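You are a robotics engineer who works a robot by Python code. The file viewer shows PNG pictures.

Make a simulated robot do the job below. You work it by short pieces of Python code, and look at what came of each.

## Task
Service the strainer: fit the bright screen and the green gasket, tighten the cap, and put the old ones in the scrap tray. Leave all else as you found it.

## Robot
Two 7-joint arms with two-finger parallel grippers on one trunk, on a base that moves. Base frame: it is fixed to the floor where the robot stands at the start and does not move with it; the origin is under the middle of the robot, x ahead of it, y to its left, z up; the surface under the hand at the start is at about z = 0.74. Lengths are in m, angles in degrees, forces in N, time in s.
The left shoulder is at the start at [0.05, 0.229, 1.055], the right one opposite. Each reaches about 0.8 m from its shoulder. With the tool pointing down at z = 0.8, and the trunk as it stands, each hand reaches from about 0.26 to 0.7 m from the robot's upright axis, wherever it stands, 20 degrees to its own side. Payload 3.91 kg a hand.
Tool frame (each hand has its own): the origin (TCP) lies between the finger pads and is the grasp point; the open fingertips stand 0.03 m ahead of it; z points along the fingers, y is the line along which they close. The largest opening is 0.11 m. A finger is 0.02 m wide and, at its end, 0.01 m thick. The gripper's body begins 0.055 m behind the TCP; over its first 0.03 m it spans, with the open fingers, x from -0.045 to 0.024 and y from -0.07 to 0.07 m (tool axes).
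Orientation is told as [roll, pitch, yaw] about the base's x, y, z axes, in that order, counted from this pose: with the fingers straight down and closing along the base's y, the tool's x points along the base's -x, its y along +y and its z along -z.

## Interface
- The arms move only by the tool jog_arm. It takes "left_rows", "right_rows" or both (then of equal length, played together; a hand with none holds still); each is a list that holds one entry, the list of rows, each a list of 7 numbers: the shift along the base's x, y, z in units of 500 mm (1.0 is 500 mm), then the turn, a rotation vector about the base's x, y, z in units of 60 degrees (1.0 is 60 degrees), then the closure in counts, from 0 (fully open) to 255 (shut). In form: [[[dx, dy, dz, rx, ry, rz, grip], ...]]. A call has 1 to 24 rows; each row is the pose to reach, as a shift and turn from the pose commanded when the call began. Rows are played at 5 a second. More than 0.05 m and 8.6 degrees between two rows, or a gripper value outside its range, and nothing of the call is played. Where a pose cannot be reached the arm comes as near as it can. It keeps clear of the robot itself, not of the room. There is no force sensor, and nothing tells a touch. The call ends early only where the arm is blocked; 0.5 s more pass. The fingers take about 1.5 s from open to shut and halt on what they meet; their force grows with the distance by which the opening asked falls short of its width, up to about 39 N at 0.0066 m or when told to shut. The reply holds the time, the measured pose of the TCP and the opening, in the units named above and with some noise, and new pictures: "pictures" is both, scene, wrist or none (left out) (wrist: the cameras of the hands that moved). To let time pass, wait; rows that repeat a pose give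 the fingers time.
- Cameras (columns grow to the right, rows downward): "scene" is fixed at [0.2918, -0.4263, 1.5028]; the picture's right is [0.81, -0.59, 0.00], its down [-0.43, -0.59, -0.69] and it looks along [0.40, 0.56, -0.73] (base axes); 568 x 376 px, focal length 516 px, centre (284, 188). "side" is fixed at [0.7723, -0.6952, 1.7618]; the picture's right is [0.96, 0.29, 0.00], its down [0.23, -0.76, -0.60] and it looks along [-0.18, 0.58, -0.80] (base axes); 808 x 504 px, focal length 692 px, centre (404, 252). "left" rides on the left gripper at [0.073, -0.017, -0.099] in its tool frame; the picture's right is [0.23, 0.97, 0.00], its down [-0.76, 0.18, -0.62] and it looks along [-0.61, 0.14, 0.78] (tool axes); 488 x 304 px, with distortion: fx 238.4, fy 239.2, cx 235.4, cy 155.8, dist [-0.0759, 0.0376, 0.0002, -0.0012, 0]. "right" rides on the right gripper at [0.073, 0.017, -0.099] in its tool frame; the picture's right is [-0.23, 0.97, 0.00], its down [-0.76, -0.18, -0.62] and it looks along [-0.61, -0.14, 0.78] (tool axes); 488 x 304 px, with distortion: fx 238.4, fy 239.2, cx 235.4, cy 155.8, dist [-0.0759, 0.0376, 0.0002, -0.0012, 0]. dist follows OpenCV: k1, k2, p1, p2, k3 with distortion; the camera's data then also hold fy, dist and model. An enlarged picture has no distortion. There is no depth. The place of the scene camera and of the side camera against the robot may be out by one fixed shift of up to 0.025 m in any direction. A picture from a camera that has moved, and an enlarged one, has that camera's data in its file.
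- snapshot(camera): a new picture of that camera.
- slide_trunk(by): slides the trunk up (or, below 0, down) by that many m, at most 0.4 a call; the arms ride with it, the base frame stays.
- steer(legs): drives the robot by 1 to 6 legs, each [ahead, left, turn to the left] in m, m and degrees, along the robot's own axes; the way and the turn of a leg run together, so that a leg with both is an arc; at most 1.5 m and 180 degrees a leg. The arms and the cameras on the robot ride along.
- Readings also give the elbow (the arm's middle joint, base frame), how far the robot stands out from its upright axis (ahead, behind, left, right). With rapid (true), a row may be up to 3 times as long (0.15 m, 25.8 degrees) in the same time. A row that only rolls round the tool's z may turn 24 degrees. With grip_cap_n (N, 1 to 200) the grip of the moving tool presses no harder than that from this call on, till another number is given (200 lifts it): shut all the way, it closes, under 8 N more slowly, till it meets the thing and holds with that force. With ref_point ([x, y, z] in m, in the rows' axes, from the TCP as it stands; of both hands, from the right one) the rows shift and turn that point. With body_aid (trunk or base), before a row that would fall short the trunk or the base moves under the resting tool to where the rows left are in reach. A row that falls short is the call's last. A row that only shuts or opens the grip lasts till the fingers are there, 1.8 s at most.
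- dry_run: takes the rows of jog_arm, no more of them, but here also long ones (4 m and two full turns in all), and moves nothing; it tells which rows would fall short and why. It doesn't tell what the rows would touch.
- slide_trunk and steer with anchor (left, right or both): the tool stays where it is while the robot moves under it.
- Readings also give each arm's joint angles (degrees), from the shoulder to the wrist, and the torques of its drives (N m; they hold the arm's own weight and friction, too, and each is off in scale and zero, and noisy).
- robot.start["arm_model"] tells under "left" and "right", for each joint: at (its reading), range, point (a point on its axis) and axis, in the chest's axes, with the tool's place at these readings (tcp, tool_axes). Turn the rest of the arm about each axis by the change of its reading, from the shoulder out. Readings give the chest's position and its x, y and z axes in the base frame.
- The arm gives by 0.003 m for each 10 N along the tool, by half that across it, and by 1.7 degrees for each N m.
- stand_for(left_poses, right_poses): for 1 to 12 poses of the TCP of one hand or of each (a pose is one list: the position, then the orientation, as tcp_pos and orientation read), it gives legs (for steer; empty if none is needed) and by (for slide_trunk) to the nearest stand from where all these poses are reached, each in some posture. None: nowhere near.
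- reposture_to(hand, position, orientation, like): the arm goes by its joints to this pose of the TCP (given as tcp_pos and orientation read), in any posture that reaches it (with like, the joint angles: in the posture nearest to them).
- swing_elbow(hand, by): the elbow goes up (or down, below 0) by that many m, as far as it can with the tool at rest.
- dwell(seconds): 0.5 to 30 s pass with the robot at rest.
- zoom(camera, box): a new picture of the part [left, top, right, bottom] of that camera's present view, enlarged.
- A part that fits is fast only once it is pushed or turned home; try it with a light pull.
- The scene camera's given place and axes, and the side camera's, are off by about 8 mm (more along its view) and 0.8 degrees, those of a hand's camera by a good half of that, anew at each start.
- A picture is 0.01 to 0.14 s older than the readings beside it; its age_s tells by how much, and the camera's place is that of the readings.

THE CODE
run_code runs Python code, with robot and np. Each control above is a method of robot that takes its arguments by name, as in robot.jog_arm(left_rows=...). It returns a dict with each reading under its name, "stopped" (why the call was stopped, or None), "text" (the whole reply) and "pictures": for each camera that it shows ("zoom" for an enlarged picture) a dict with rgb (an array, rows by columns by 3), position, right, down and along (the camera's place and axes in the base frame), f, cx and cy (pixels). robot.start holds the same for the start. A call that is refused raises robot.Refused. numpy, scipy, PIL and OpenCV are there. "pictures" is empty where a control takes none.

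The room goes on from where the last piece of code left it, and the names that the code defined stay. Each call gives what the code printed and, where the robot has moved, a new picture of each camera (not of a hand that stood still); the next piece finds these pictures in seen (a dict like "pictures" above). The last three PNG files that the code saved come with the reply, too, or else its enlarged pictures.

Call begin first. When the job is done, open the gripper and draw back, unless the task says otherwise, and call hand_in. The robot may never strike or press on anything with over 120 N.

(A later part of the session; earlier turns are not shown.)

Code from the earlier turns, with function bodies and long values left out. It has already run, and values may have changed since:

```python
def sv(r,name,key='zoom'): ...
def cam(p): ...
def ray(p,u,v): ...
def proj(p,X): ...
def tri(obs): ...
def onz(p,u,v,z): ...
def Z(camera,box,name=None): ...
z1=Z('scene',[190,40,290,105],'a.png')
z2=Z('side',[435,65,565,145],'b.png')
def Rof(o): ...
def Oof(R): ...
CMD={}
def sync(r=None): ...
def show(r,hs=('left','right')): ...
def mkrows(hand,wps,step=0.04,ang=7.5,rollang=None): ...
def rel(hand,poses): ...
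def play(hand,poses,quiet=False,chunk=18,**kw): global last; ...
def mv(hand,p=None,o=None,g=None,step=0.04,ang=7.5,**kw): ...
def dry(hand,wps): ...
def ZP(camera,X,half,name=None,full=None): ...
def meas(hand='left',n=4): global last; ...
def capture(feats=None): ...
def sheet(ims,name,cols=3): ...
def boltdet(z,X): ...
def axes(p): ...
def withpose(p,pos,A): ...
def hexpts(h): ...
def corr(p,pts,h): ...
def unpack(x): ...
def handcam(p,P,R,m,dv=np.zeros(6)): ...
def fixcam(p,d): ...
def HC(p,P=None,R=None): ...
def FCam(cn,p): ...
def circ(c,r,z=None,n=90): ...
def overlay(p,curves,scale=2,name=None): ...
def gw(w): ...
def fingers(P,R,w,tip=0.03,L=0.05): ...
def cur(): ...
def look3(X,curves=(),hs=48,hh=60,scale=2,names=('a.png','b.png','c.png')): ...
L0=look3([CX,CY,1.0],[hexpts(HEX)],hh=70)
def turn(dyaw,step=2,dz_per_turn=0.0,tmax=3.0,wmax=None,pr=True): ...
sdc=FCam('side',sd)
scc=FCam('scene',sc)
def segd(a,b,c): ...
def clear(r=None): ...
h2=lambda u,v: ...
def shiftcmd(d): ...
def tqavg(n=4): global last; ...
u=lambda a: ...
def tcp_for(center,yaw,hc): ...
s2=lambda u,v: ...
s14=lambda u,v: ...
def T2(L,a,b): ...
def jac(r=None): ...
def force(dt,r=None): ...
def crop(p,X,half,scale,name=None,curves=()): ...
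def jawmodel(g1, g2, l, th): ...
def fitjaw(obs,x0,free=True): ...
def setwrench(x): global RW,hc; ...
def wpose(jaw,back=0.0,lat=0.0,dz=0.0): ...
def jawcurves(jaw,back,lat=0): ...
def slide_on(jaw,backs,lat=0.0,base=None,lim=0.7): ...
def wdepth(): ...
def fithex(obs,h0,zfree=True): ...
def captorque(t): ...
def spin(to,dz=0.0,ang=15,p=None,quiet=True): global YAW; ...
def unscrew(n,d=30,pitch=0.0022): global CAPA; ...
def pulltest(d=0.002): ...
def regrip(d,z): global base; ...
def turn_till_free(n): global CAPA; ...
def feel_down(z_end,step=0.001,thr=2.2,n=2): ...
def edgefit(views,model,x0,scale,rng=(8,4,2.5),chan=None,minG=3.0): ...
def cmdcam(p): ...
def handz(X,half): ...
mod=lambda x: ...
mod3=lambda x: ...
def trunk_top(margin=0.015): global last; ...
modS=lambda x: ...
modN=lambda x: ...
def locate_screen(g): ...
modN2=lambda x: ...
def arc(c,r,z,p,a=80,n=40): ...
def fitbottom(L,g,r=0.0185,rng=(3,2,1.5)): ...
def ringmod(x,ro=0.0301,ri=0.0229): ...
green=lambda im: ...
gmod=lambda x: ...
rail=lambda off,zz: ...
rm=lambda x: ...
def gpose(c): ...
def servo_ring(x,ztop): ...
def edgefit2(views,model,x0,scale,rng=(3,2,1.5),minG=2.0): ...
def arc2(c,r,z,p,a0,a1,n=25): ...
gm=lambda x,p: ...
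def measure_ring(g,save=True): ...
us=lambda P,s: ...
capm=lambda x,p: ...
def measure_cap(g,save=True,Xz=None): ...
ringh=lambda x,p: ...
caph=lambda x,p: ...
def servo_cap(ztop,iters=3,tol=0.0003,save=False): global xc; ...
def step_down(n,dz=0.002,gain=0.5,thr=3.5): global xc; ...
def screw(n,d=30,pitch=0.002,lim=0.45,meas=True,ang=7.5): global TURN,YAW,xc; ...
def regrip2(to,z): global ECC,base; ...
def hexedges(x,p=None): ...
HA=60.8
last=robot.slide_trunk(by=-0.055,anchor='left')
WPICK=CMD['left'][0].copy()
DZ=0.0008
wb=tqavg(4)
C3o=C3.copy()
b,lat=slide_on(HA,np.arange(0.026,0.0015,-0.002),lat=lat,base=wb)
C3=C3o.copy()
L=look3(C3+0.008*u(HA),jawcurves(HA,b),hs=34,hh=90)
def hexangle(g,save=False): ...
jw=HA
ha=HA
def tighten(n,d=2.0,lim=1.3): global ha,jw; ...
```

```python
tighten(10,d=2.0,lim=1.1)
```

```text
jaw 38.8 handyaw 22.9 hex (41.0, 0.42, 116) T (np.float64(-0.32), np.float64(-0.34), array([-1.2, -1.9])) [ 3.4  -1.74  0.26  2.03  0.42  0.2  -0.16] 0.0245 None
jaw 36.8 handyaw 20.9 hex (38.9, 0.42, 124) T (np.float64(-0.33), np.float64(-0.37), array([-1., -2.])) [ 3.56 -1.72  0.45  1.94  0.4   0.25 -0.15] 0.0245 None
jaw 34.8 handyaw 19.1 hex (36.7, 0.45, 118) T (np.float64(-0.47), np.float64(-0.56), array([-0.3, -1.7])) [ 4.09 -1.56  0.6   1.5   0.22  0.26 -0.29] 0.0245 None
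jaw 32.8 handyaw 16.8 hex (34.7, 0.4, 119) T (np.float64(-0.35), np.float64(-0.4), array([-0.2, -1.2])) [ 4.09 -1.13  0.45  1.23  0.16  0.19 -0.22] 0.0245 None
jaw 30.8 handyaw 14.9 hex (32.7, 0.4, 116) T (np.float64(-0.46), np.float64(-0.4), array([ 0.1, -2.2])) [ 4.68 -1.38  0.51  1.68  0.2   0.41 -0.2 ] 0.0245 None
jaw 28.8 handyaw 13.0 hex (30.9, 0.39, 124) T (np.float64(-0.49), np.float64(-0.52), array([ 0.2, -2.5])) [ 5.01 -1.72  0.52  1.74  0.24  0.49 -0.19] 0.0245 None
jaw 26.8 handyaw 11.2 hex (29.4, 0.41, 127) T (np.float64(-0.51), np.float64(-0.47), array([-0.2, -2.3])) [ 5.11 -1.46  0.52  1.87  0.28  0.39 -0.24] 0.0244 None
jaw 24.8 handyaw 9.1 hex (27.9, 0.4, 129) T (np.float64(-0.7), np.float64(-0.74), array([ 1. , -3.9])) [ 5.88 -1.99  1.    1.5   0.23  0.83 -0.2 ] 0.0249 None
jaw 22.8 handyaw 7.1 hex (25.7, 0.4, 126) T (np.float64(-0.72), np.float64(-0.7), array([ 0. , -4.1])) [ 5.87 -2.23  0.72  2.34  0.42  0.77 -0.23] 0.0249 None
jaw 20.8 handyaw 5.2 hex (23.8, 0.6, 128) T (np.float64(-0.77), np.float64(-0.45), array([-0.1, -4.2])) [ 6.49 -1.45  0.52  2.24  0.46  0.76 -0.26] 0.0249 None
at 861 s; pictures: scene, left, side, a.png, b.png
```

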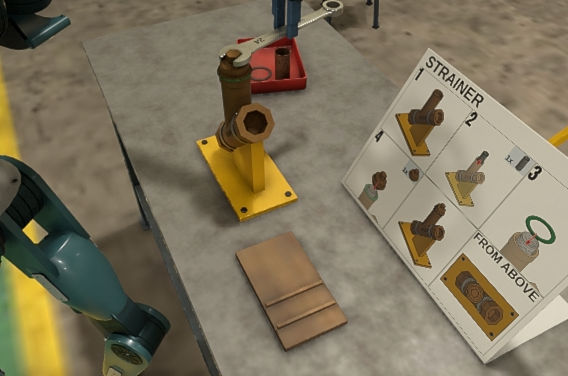

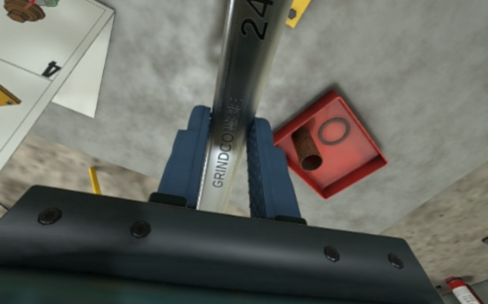

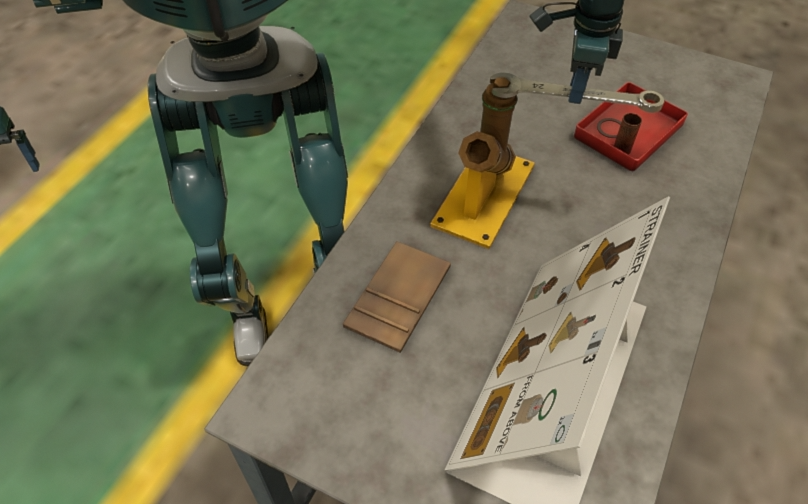

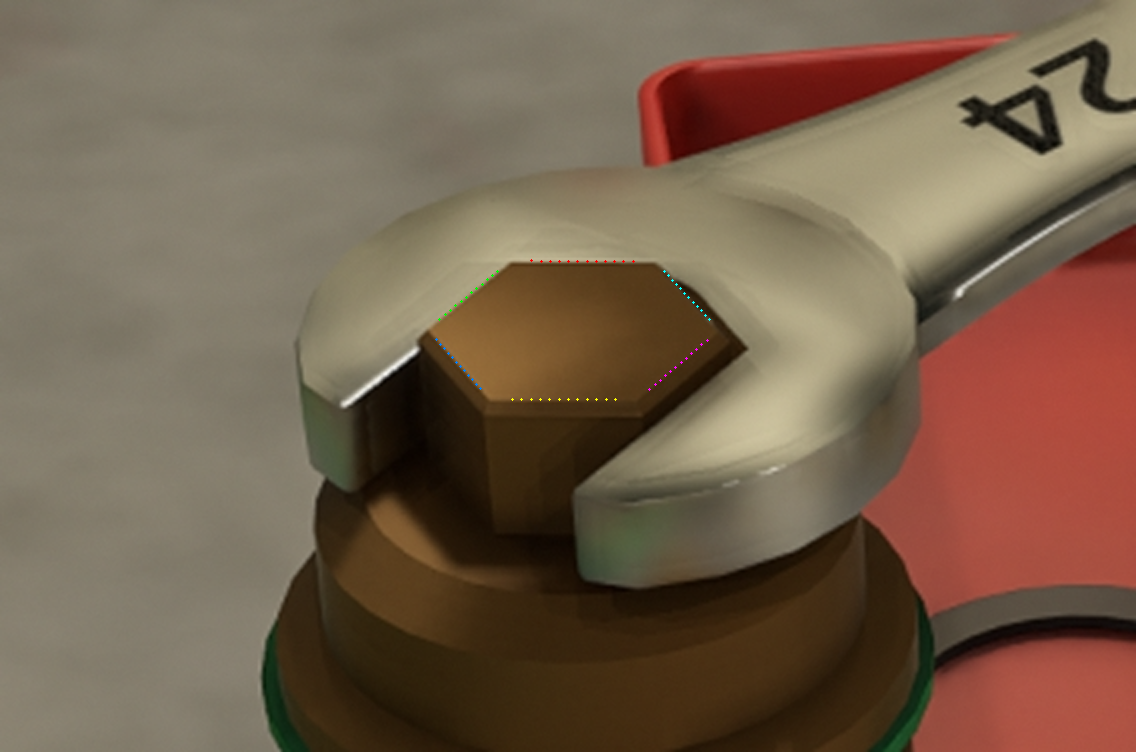

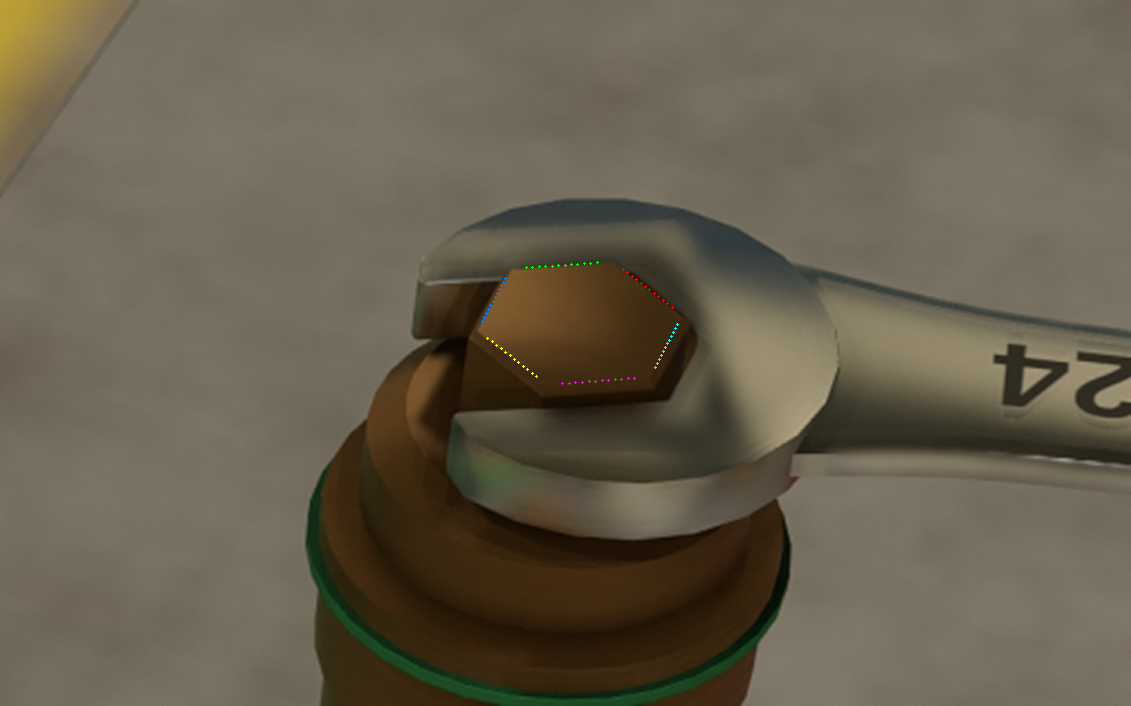

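```python
X,e=tri([(scc,429,48),(sdc,668,197)]); print('card corner',X,e)
for j in (20,14,8):
    p,R=wpose(j); print(j,p,'ring end',C3+0.275*u(j-16))
tighten(4,d=1.5,lim=1.25)
```

```text
card corner [0.947  0.0497 1.0053] [0.0004, 0.0004]
20 [0.7865 0.2378 1.028 ] ring end [0.9403 0.244  1.0032]
14 [0.7872 0.2251 1.028 ] ring end [0.9408 0.2152 1.0032]
8 [0.7866 0.2125 1.028 ] ring end [0.9383 0.1865 1.0032]
jaw 19.3 handyaw 3.6 hex (22.1, 0.58, 133) T (np.float64(-0.72), np.float64(-0.74), array([ 0.1, -4.1])) [ 6.29 -2.22  0.8   2.48  0.41  0.77 -0.23] 0.0249 None
jaw 17.8 handyaw 2.1 hex (21.2, 0.55, 122) T (np.float64(-0.78), np.float64(-0.74), array([-0.2, -4.1])) [ 6.75 -2.04  0.92  2.61  0.46  0.75 -0.28] 0.0249 None
jaw 16.3 handyaw 0.8 hex (19.5, 0.57, 117) T (np.float64(-0.78), np.float64(-0.71), array([-0.2, -4.7])) [ 7.21 -2.06  0.91  2.26  0.52  0.88 -0.2 ] 0.0249 None
jaw 14.8 handyaw -1.0 hex (18.1, 0.58, 114) T (np.float64(-0.96), np.float64(-0.99), array([ 0. , -4.8])) [ 7.11 -2.44  1.12  2.71  0.47  0.91 -0.38] 0.0249 None
at 869 s; pictures: scene, left, side, a.png, b.png
```

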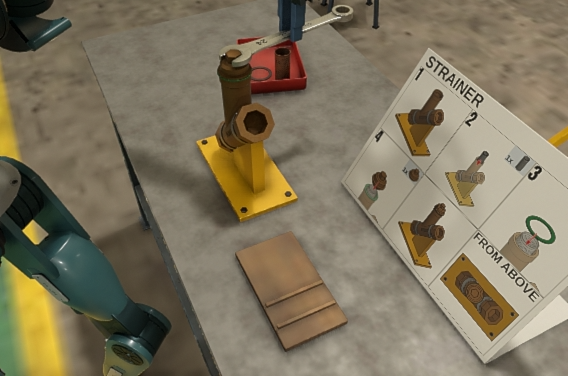

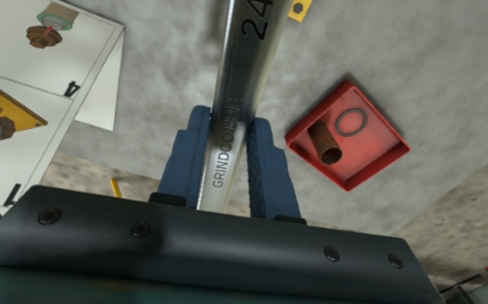

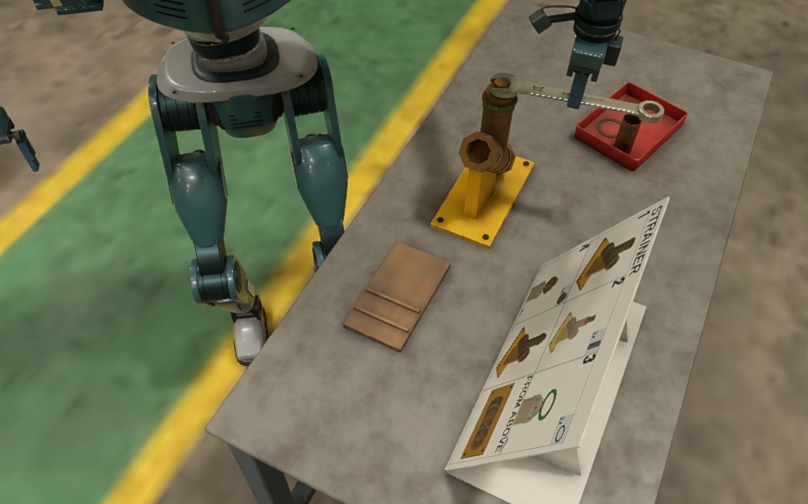

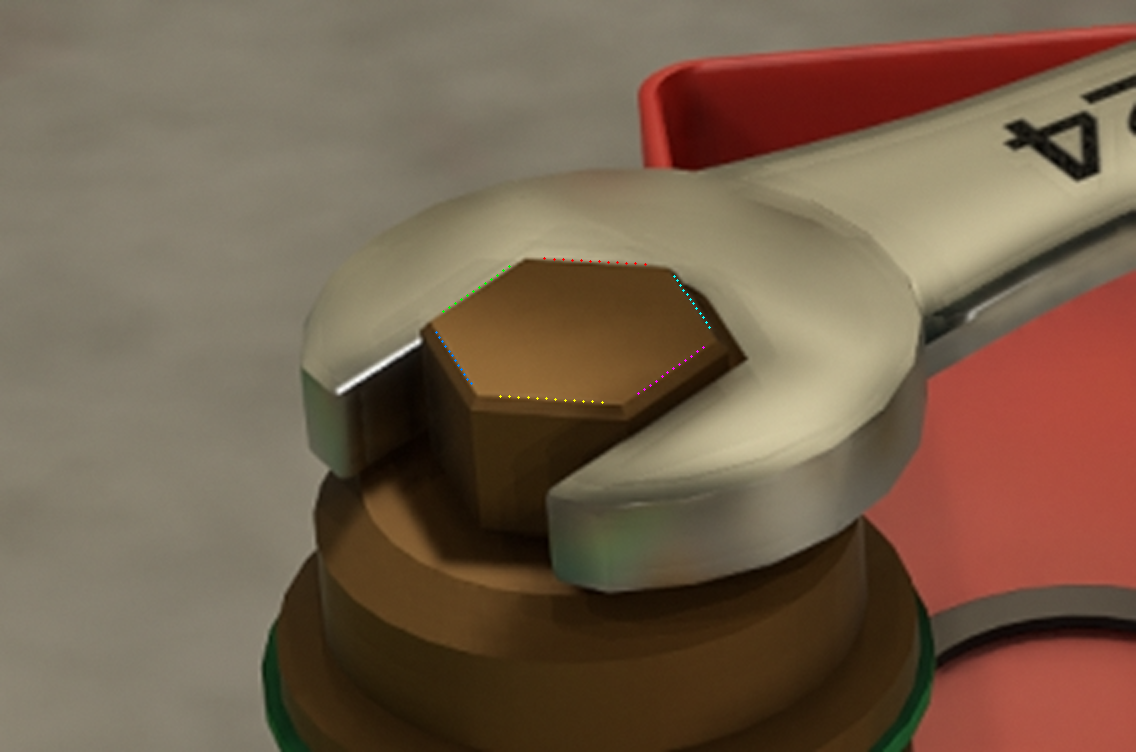

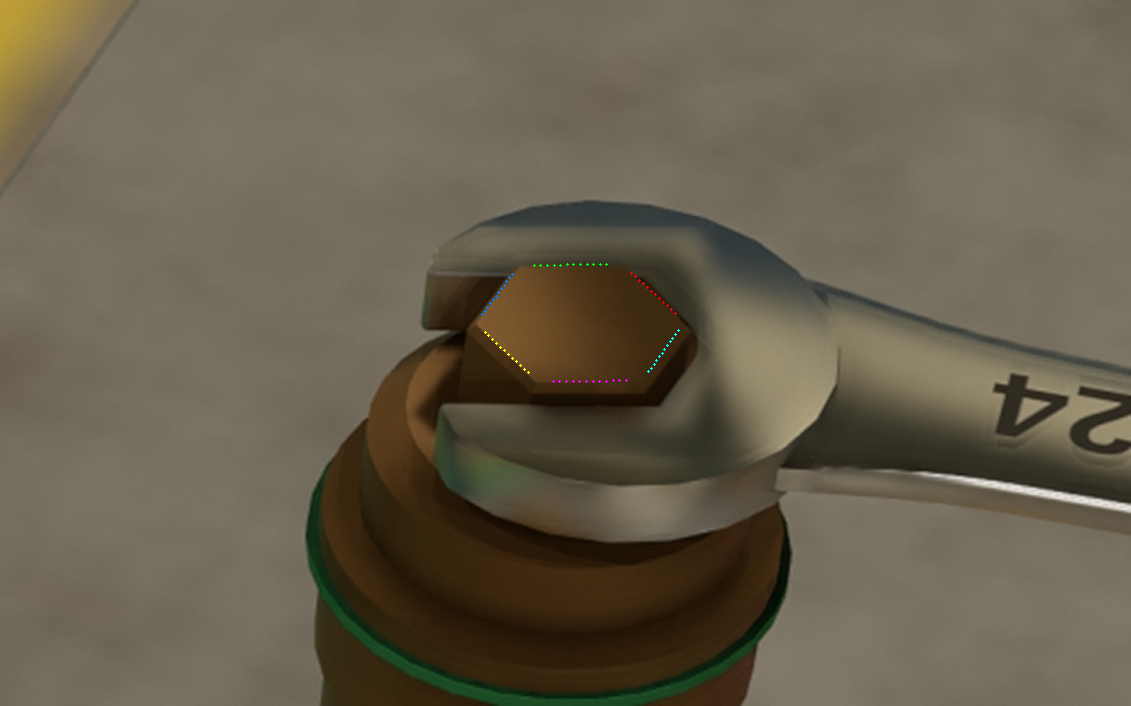

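```python
import os
def ispic(v): return isinstance(v,dict) and 'rgb' in v and 'f' in v
found=[]
for k,v in list(globals().items()):
    if k.startswith('_'): continue
    items=[]
    if ispic(v): items=[(k,v)]
    elif isinstance(v,dict): items=[(f'{k}[{kk}]',vv) for kk,vv in v.items() if ispic(vv)]
    elif isinstance(v,(list,tuple)): items=[(f'{k}[{i}]',vv) for i,vv in enumerate(v) if ispic(vv)]+[(f'{k}[{i}][0]',vv[0]) for i,vv in enumerate(v) if isinstance(vv,(list,tuple)) and len(vv) and ispic(vv[0])]
    for n,p in items:
        if p['f']>1500 and p['position'][2]>1.45:
            uu,vv=proj(p,[0.666,0.2248,1.0])[0]; H,W=p['rgb'].shape[:2]
            if 0<uu<W and 0<vv<H: found.append((n,p)); print(n,round(p['f']),p['rgb'].shape,np.round(p['position'],4),round(uu),round(vv))
from PIL import Image, ImageDraw
th=[]
for n,p in found[:24]:
    im=Image.fromarray(p['rgb'].astype(np.uint8)).resize((284,188)); ImageDraw.Draw(im).text((3,3),n,fill=(255,255,0)); th.append(im)
S=Image.new('RGB',(284*4,188*max(1,(len(th)+3)//4)))
for i,im in enumerate(th): S.paste(im,(284*(i%4),188*(i//4)))
S.save('a.png')
```

```text
z1 2934 (376, 568, 3) [ 0.2918 -0.4263  1.5028] 274 187
z2 4303 (504, 808, 3) [ 0.7723 -0.6952  1.7618] 430 171
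zD 1745 (504, 808, 3) [ 0.7723 -0.6952  1.7618] 452 80
L[scene] 4314 (376, 568, 3) [ 0.2951 -0.4342  1.4797] 290 230
L[side] 5816 (504, 808, 3) [ 0.7766 -0.7024  1.7426] 381 284
L0[scene] 3035 (376, 568, 3) [ 0.2951 -0.4342  1.4797] 288 191
L0[side] 4105 (504, 808, 3) [ 0.7766 -0.7024  1.7426] 406 254
zs 3035 (376, 568, 3) [ 0.2951 -0.4342  1.4797] 282 132
ca 15173 (825, 1100, 3) [ 0.2951 -0.4342  1.4797] 540 483
cb 20526 (825, 1100, 3) [ 0.7766 -0.7024  1.7426] 508 465
LOPEN[scene] 3035 (376, 568, 3) [ 0.2951 -0.4342  1.4797] 282 161
LOPEN[side] 4114 (504, 808, 3) [ 0.7766 -0.7024  1.7426] 412 227
LO[scene] 3035 (376, 568, 3) [ 0.2951 -0.4342  1.4797] 282 132
LO[side] 4105 (504, 808, 3) [ 0.7766 -0.7024  1.7426] 418 200
zd 4105 (504, 808, 3) [ 0.7766 -0.7024  1.7426] 418 200
at 869 s; pictures: a.png
```

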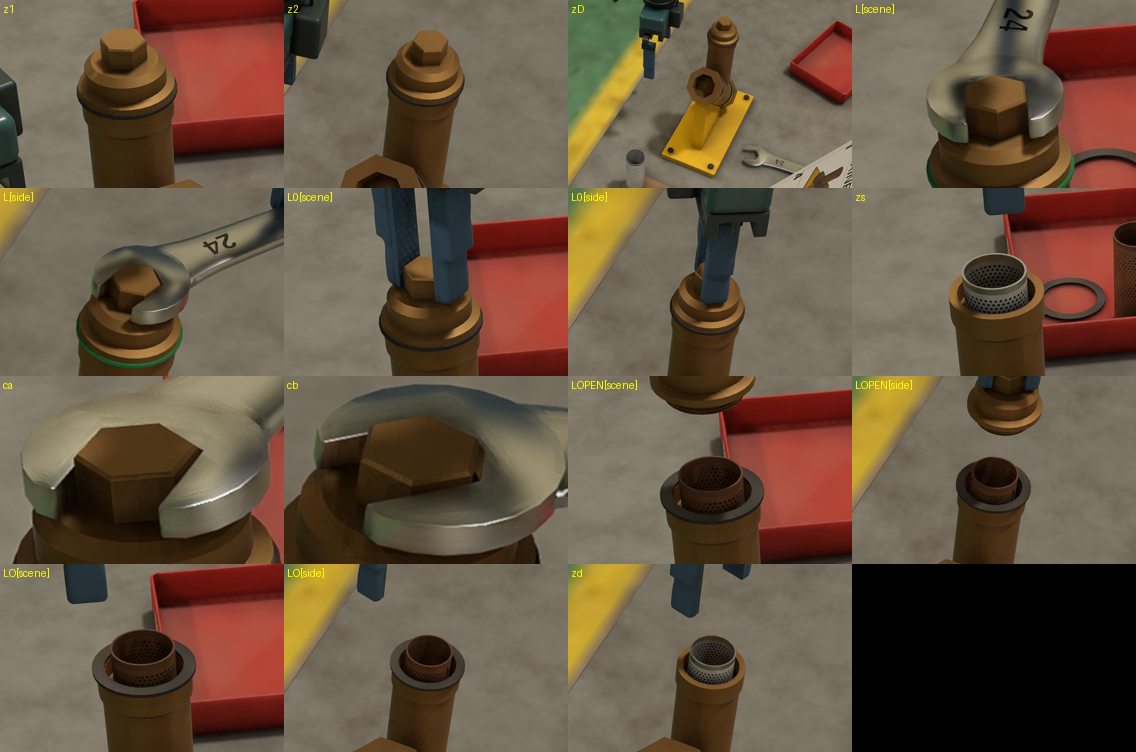

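```python
o1,o2=FCam('scene',z1),FCam('side',z2)
flm=lambda x,p:[arc2([0.666,0.2248],0.029,x[0]-0.0293,p,-65,65,60),arc2([0.666,0.2248],0.0238,x[0]-0.028,p,-55,55,40)]
def zfit(views,a0):
    out=[]
    for p in views:
        hx,e,n=edgefit2([p],lambda x,p=None:hexedges([0.666,0.2249,x[0],x[1]]),[1.0103,a0],[1e-3,1],rng=(2,1.5,1.2))
        fl,e2,n2=edgefit2([p],flm,[1.0103],1e-3,rng=(2,1.5,1.2),minG=1.0)
        out.append((round(hx[0]*1000,2),round(hx[1],1),e,round(fl[0]*1000,2),e2,n2))
    return out
print('orig',zfit([o1,o2],20.5))
print('L0',zfit([L0['scene'],L0['side']],20.5))
print('L at 60.8',zfit([L['scene'],L['side']],60.8))
def nowviews(): return FCam('scene',ZP('scene',[0.666,0.2248,1.0],49,full=scc)),FCam('side',ZP('side',[0.666,0.2248,1.0],65,full=sdc))
for i in range(2): print('now',zfit(nowviews(),ha))
```

```text
orig [(np.float64(1010.38), np.float64(20.3), 0.18, np.float64(1010.17), 0.21, 95), (np.float64(1010.35), np.float64(20.5), 0.2, np.float64(1010.21), 0.22, 93)]
L0 [(np.float64(1010.49), np.float64(20.7), 0.2, np.float64(1010.28), 0.21, 96), (np.float64(1010.4), np.float64(20.2), 0.13, np.float64(1010.19), 0.2, 99)]
L at 60.8 [(np.float64(1010.43), np.float64(60.8), 0.19, np.float64(1010.28), 0.21, 58), (np.float64(1010.4), np.float64(60.8), 0.2, np.float64(1010.18), 0.23, 91)]
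now [(np.float64(1010.4), np.float64(16.9), 0.16, np.float64(1010.25), 0.2, 100), (np.float64(1010.39), np.float64(17.4), 0.2, np.float64(1010.31), 0.2, 89)]
now [(np.float64(1010.39), np.float64(17.0), 0.15, np.float64(1010.25), 0.21, 99), (np.float64(1010.4), np.float64(16.9), 0.18, np.float64(1010.29), 0.22, 91)]
at 869 s; pictures: 1959_zoom.png, 1960_zoom.png, 1961_zoom.png
```

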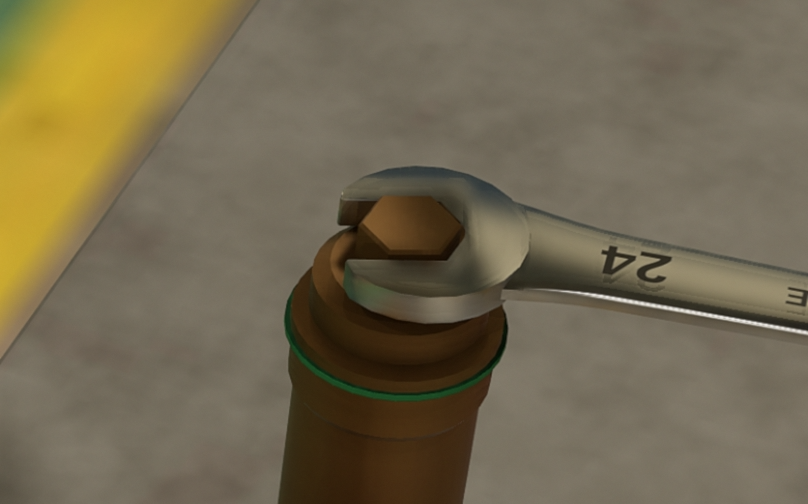

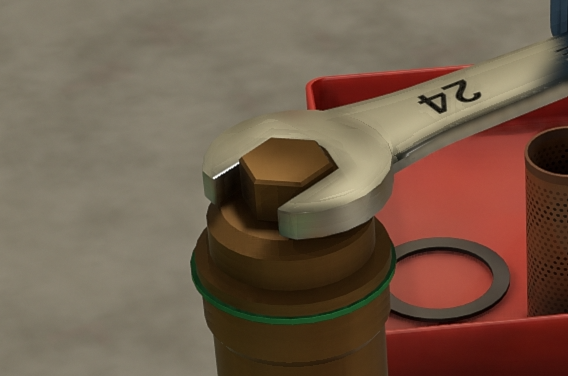

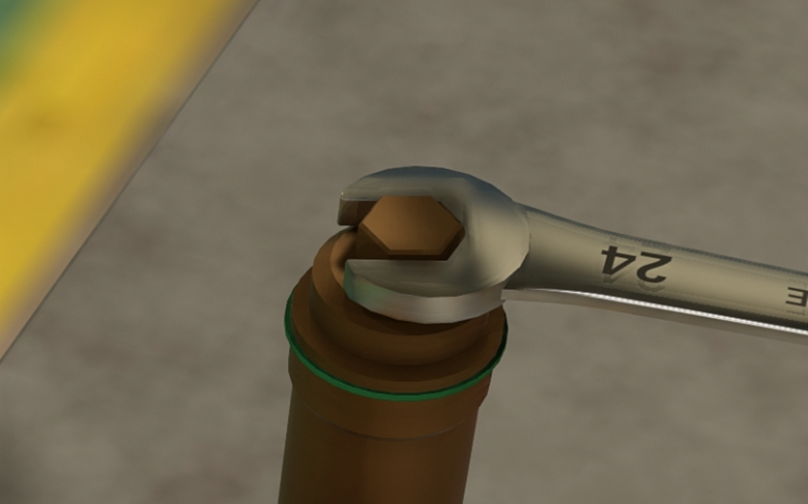

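```python
tighten(7,d=1.5,lim=1.2)
print(zfit(nowviews(),ha))
```

```text
jaw 13.3 handyaw -2.4 hex (16.3, 0.6, 124) T (np.float64(-0.81), np.float64(-0.88), array([ 0.9, -4.4])) [ 7.71 -1.96  1.32  1.62  0.26  0.94 -0.27] 0.0249 None
jaw 11.8 handyaw -3.8 hex (14.5, 0.57, 107) T (np.float64(-0.89), np.float64(-0.91), array([-0.3, -4. ])) [ 7.33 -1.99  0.96  2.47  0.46  0.74 -0.4 ] 0.0249 None
jaw 10.3 handyaw -5.2 hex (12.8, 0.57, 112) T (np.float64(-0.91), np.float64(-0.97), array([-0.4, -4.2])) [ 7.58 -2.2   0.91  2.63  0.48  0.75 -0.4 ] 0.0249 None
jaw 8.8 handyaw -6.8 hex (11.8, 0.59, 120) T (np.float64(-0.88), np.float64(-0.99), array([-1.2, -4.2])) [ 7.91 -2.28  1.12  3.44  0.64  0.69 -0.36] 0.0249 None
jaw 7.3 handyaw -8.2 hex (10.5, 0.58, 123) T (np.float64(-0.88), np.float64(-0.96), array([-0.6, -4.7])) [ 7.67 -2.37  0.77  3.01  0.57  0.85 -0.3 ] 0.0249 None
jaw 5.8 handyaw -9.7 hex (8.9, 0.6, 122) T (np.float64(-0.97), np.float64(-1.19), array([-1.9, -4.7])) [ 7.96 -2.84  0.84  3.82  0.8   0.73 -0.38] 0.025 None
jaw 4.3 handyaw -11.2 hex (8.0, 0.59, 123) T (np.float64(-1.01), np.float64(-1.2), array([-1.6, -4.8])) [ 8.17 -2.82  0.58  3.77  0.76  0.79 -0.4 ] 0.025 None
[(np.float64(1010.37), np.float64(7.3), 0.17, np.float64(1010.23), 0.22, 99), (np.float64(1010.39), np.float64(7.6), 0.2, np.float64(1010.27), 0.21, 97)]
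at 885 s; pictures: scene, left, side, a.png, b.png
```

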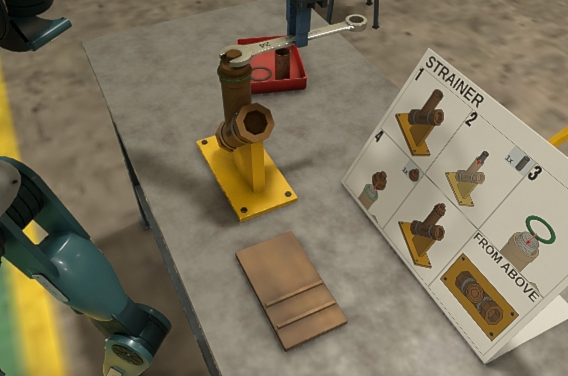

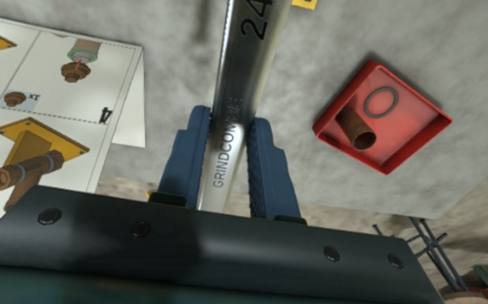

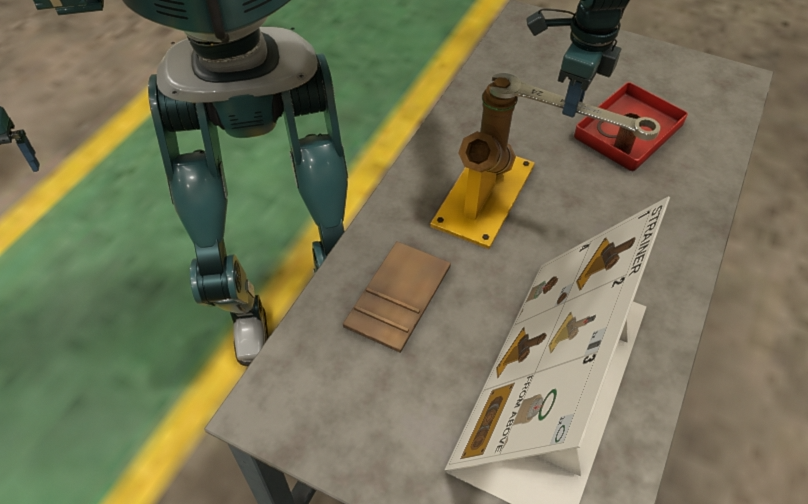

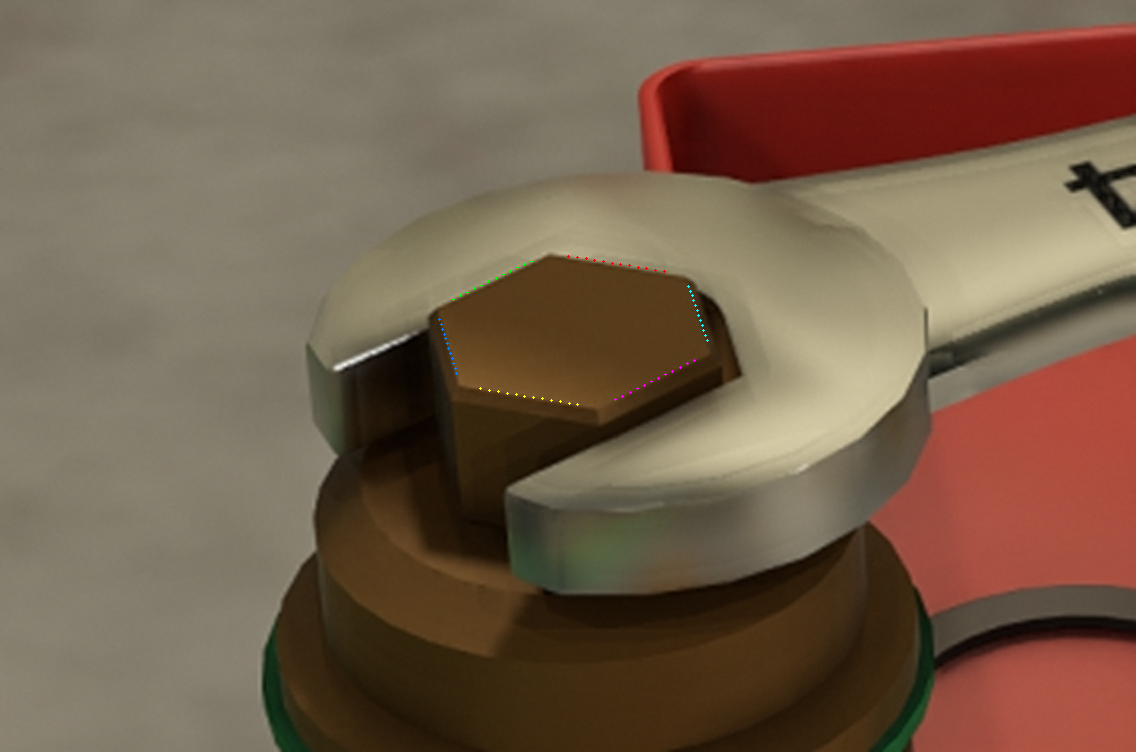

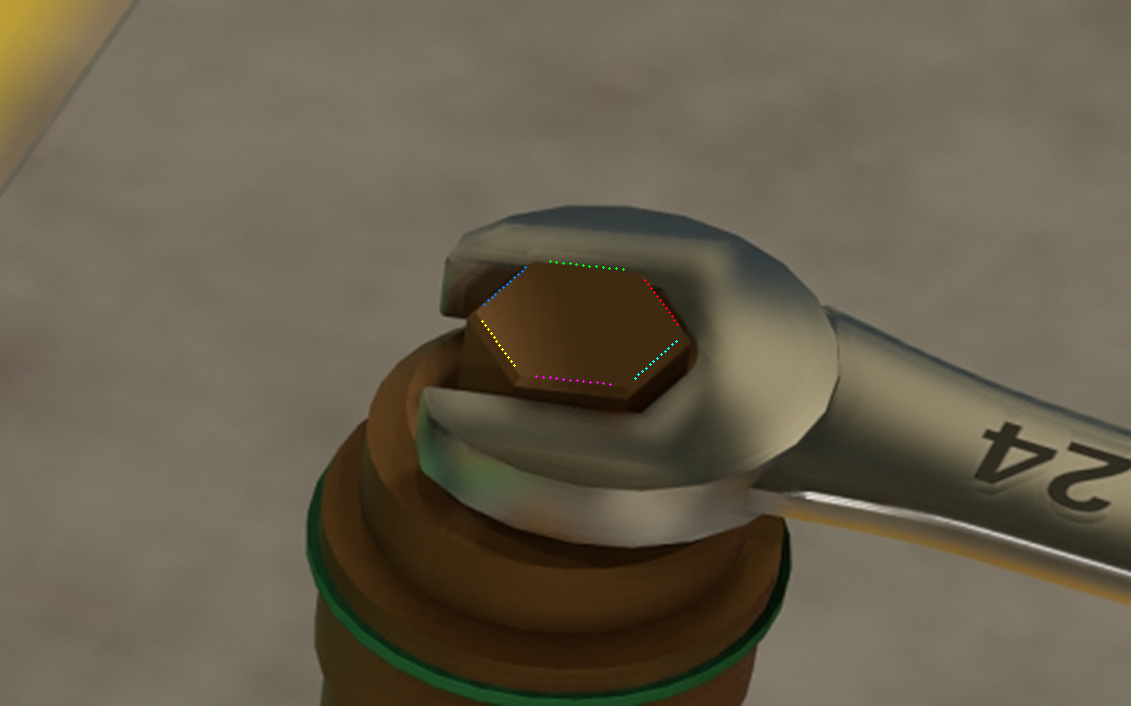

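```python
for j in (5.3,6.2,7.0,7.5):
    mv('left',*wpose(j,0.002,lat,DZ),ang=1.0,step=0.003,quiet=True); t=tqavg(3)-wb; ct=captorque(t); jw=j
    print(j,ct,t.round(2),last['left_width'],hexangle(7.6))
    if ct[0]>-0.12: break
b0=tqavg(3)
for bk in (0.005,0.009,0.014,0.02,0.027,0.035,0.05):
    mv('left',*wpose(jw,bk,lat,DZ),step=0.003,quiet=True); t=tqavg(1)-b0; print(bk,t.round(2),force(t).round(1)[:3],last['left_width'])
    if np.hypot(t[4],t[5])>1.2: print('stuck'); break
print(hexangle(7.6))
L=look3(C3+0.02*u(jw),jawcurves(jw,bk),hs=48,hh=90)
```

```text
5.3 (np.float64(-0.25), np.float64(-0.23), array([ 0.1, -0.6])) [ 7.37  0.08  0.43  1.24  0.03  0.13 -0.18] 0.0249 (7.7, 0.6, 119)
6.2 (np.float64(0.04), np.float64(-0.07), array([-0.4,  0.6])) [ 7.02  0.22  0.13  0.91  0.01 -0.15 -0.03] 0.0246 (7.5, 0.59, 120)
0.005 [-0.04  0.29 -0.13 -0.14  0.08 -0.12 -0.01] [0.1 0.8 0.1] 0.0246
0.009 [ 0.38  0.16 -0.02  0.05  0.07  0.11  0.08] [-0.8  0.4 -0. ] 0.0246
0.014 [0.36 0.05 0.3  0.17 0.07 0.16 0.09] [-1.  -0.1  0.5] 0.0246
0.02 [ 1.   -0.08  0.12  0.05  0.07  0.15  0.09] [-0.4 -0.5  0.8] 0.0246
0.027 [ 0.75 -0.06 -0.03 -0.09  0.04 -0.06 -0.01] [ 0.5 -0.3  0.9] 0.0246
0.035 [1.54 0.09 0.12 0.52 0.01 0.08 0.07] [-2.5  0.1  1.4] 0.0246
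0.05 [0.99 0.79 0.54 0.43 0.12 0.07 0.11] [-3.5  1.6  1.8] 0.0246
(7.4, 0.59, 137)
left not in view
at 900 s; pictures: scene, left, side, a.png, b.png
```

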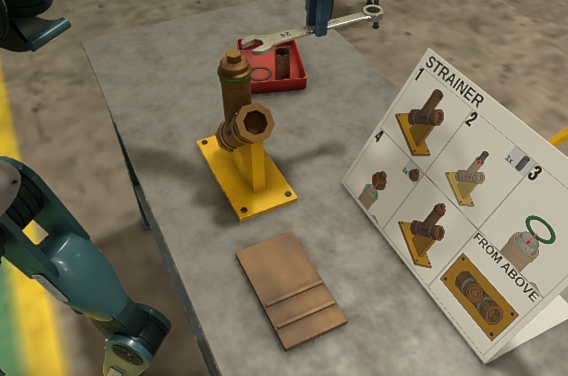

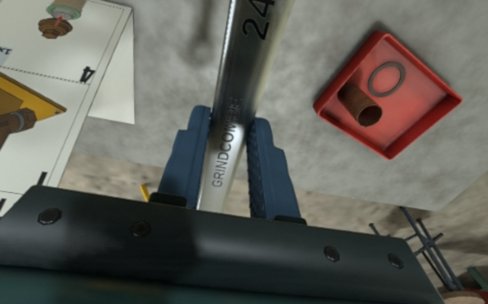

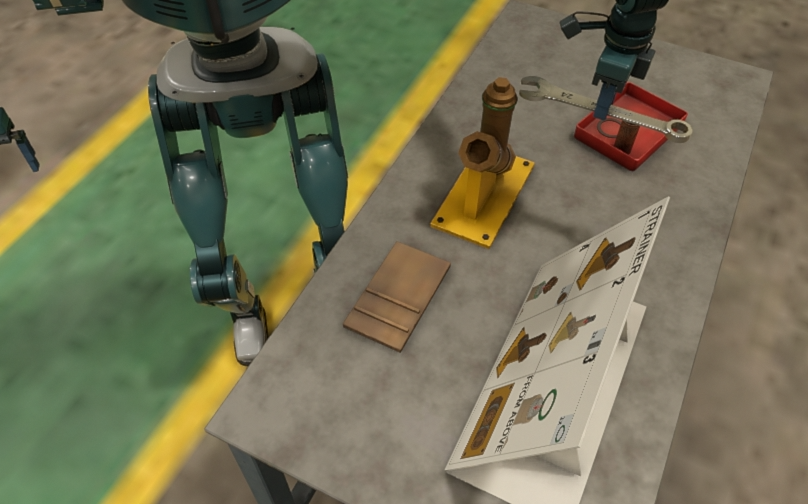

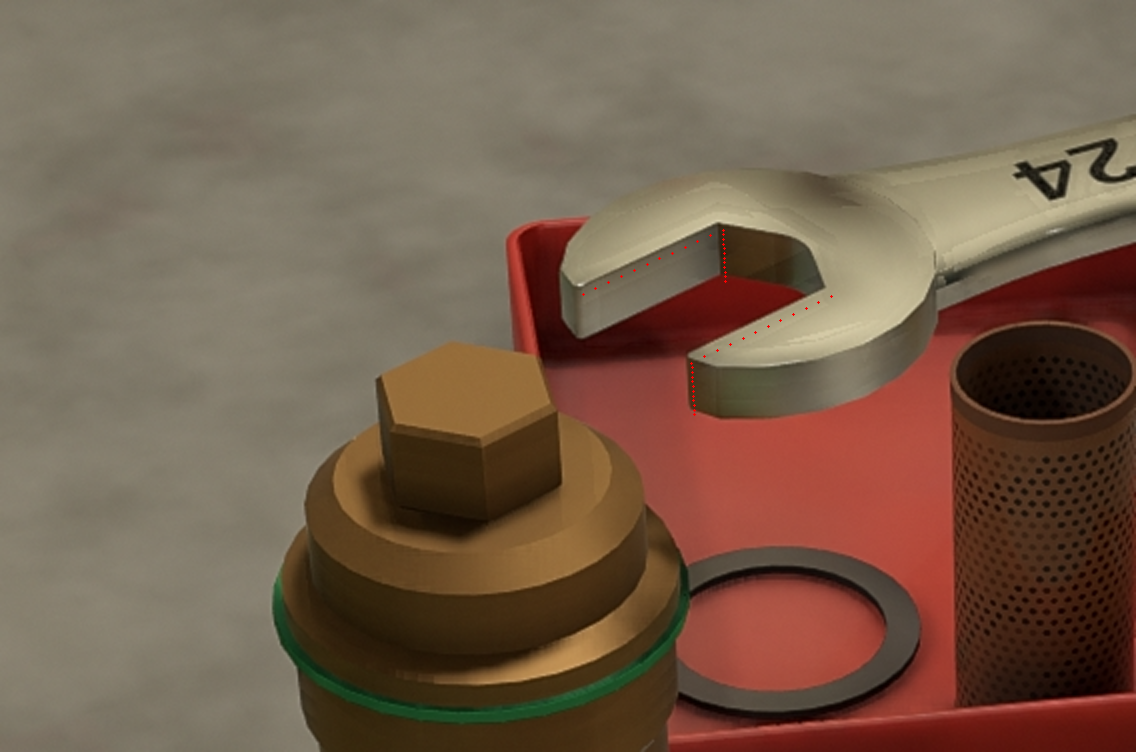

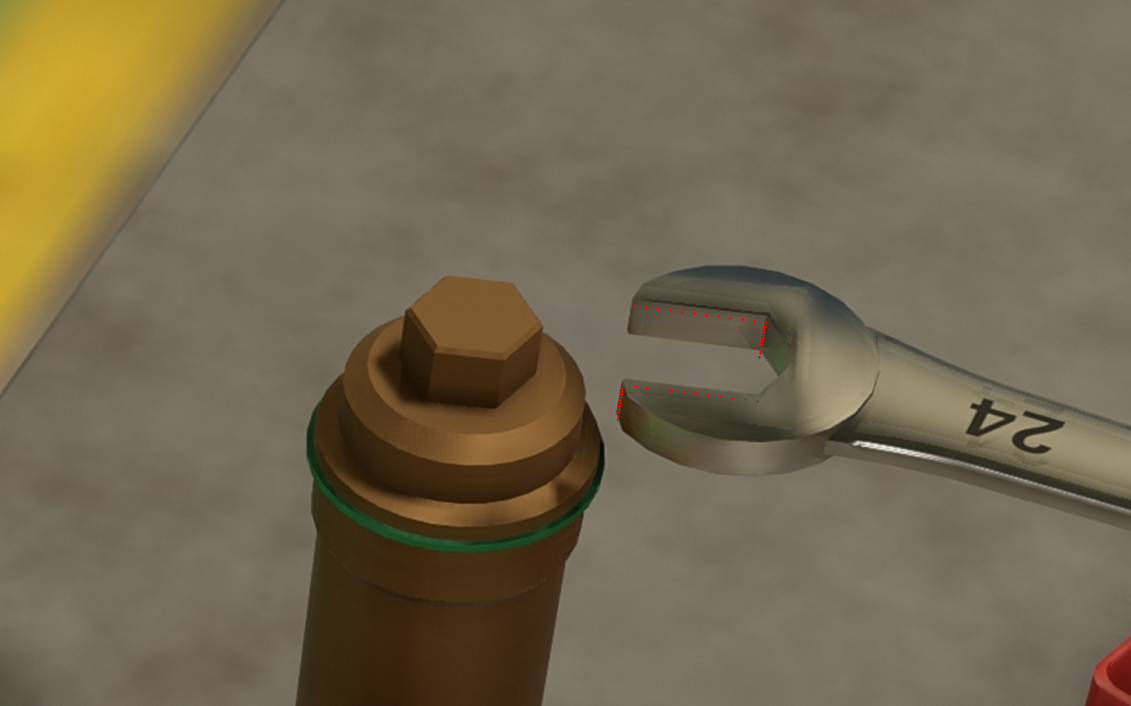

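```python
mv('left',[0.875,0.225,1.03],[0,0,-6.5],step=0.02); YAW=-6.5
mv('left',[0.885,0.20,0.96],step=0.025)
mv('left',[0.890,0.160,0.85],step=0.025); clear()
mv('left',[0.890,0.1535,0.80],step=0.015); clear()
mv('left',[0.890,0.1528,0.778],step=0.008); clear()
print(np.array(last['left_tcp_pos'])-CMD['left'][0], WPICK)
zt=feel_down(0.7705,step=0.001,thr=2.2); print(zt,last['left_tcp_pos'])
L=look3([0.86,0.155,0.745],[],hs=90,hh=140)
```

```text
left [0.8756 0.2263 1.0299] [ 0.1  0.1 -6.5] w 0.0246 q [ 67.4  95.1 -65.9  82.6  91.7 -91.8  42.6] tq [6.94 5.53 7.1  0.96 0.07 0.03 0.04]
left [0.8851 0.201  0.9605] [ 0.1  0.  -6.4] w 0.0246 q [ 61.8  89.1 -70.4  77.8  91.3 -81.5  43.2] tq [ 9.19  6.69  7.25  0.57  0.1  -0.06 -0.01]
left [0.8907 0.1617 0.8499] [ 0.1  0.  -6.5] w 0.0246 q [ 56.   75.9 -77.4  64.9  91.4 -68.   42.5] tq [12.77  7.    6.47  0.58  0.09 -0.12  0.  ]
shoulder [0.3944 0.2852 1.2013] elbow [0.6923 0.3574 1.1535] d upper 0.202 d fore 0.16
left [0.8902 0.1534 0.8011] [ 0.1  0.  -6.5] w 0.0246 q [ 51.7  69.8 -77.8  57.1  92.3 -63.   40.1] tq [13.35  8.25  5.83  0.29  0.01  0.02  0.04]
shoulder [0.3945 0.2852 1.2013] elbow [0.6912 0.3317 1.1239] d upper 0.165 d fore 0.13
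left [0.891  0.1535 0.7793] [ 0.1  0.  -6.4] w 0.0246 q [ 49.7  67.  -77.6  53.2  93.1 -60.9  38.4] tq [12.76  7.83  5.38  0.03  0.1   0.02 -0.01]
shoulder [0.3945 0.2851 1.2013] elbow [0.6915 0.3221 1.1132] d upper 0.151 d fore 0.12
[0.001  0.0007 0.0013] [0.89   0.1525 0.7712]
0.777 [-0.8  0.4  0.2]
0.776 [-0.2  0.8 -0.4]
0.775 [-1.4  1.   0.5]
0.774 [-0.8  0.5  0. ]
0.773 [-3.4  1.9  1.3]
0.772 [-0.7  0.9 -0.6]
0.771 [-1.2  0.7 -2. ]
0.7705 [-0.8  1.2 -1.5]
None [0.8911, 0.153, 0.7717]
at 919 s; pictures: scene, left, side, a.png, b.png, c.png
```

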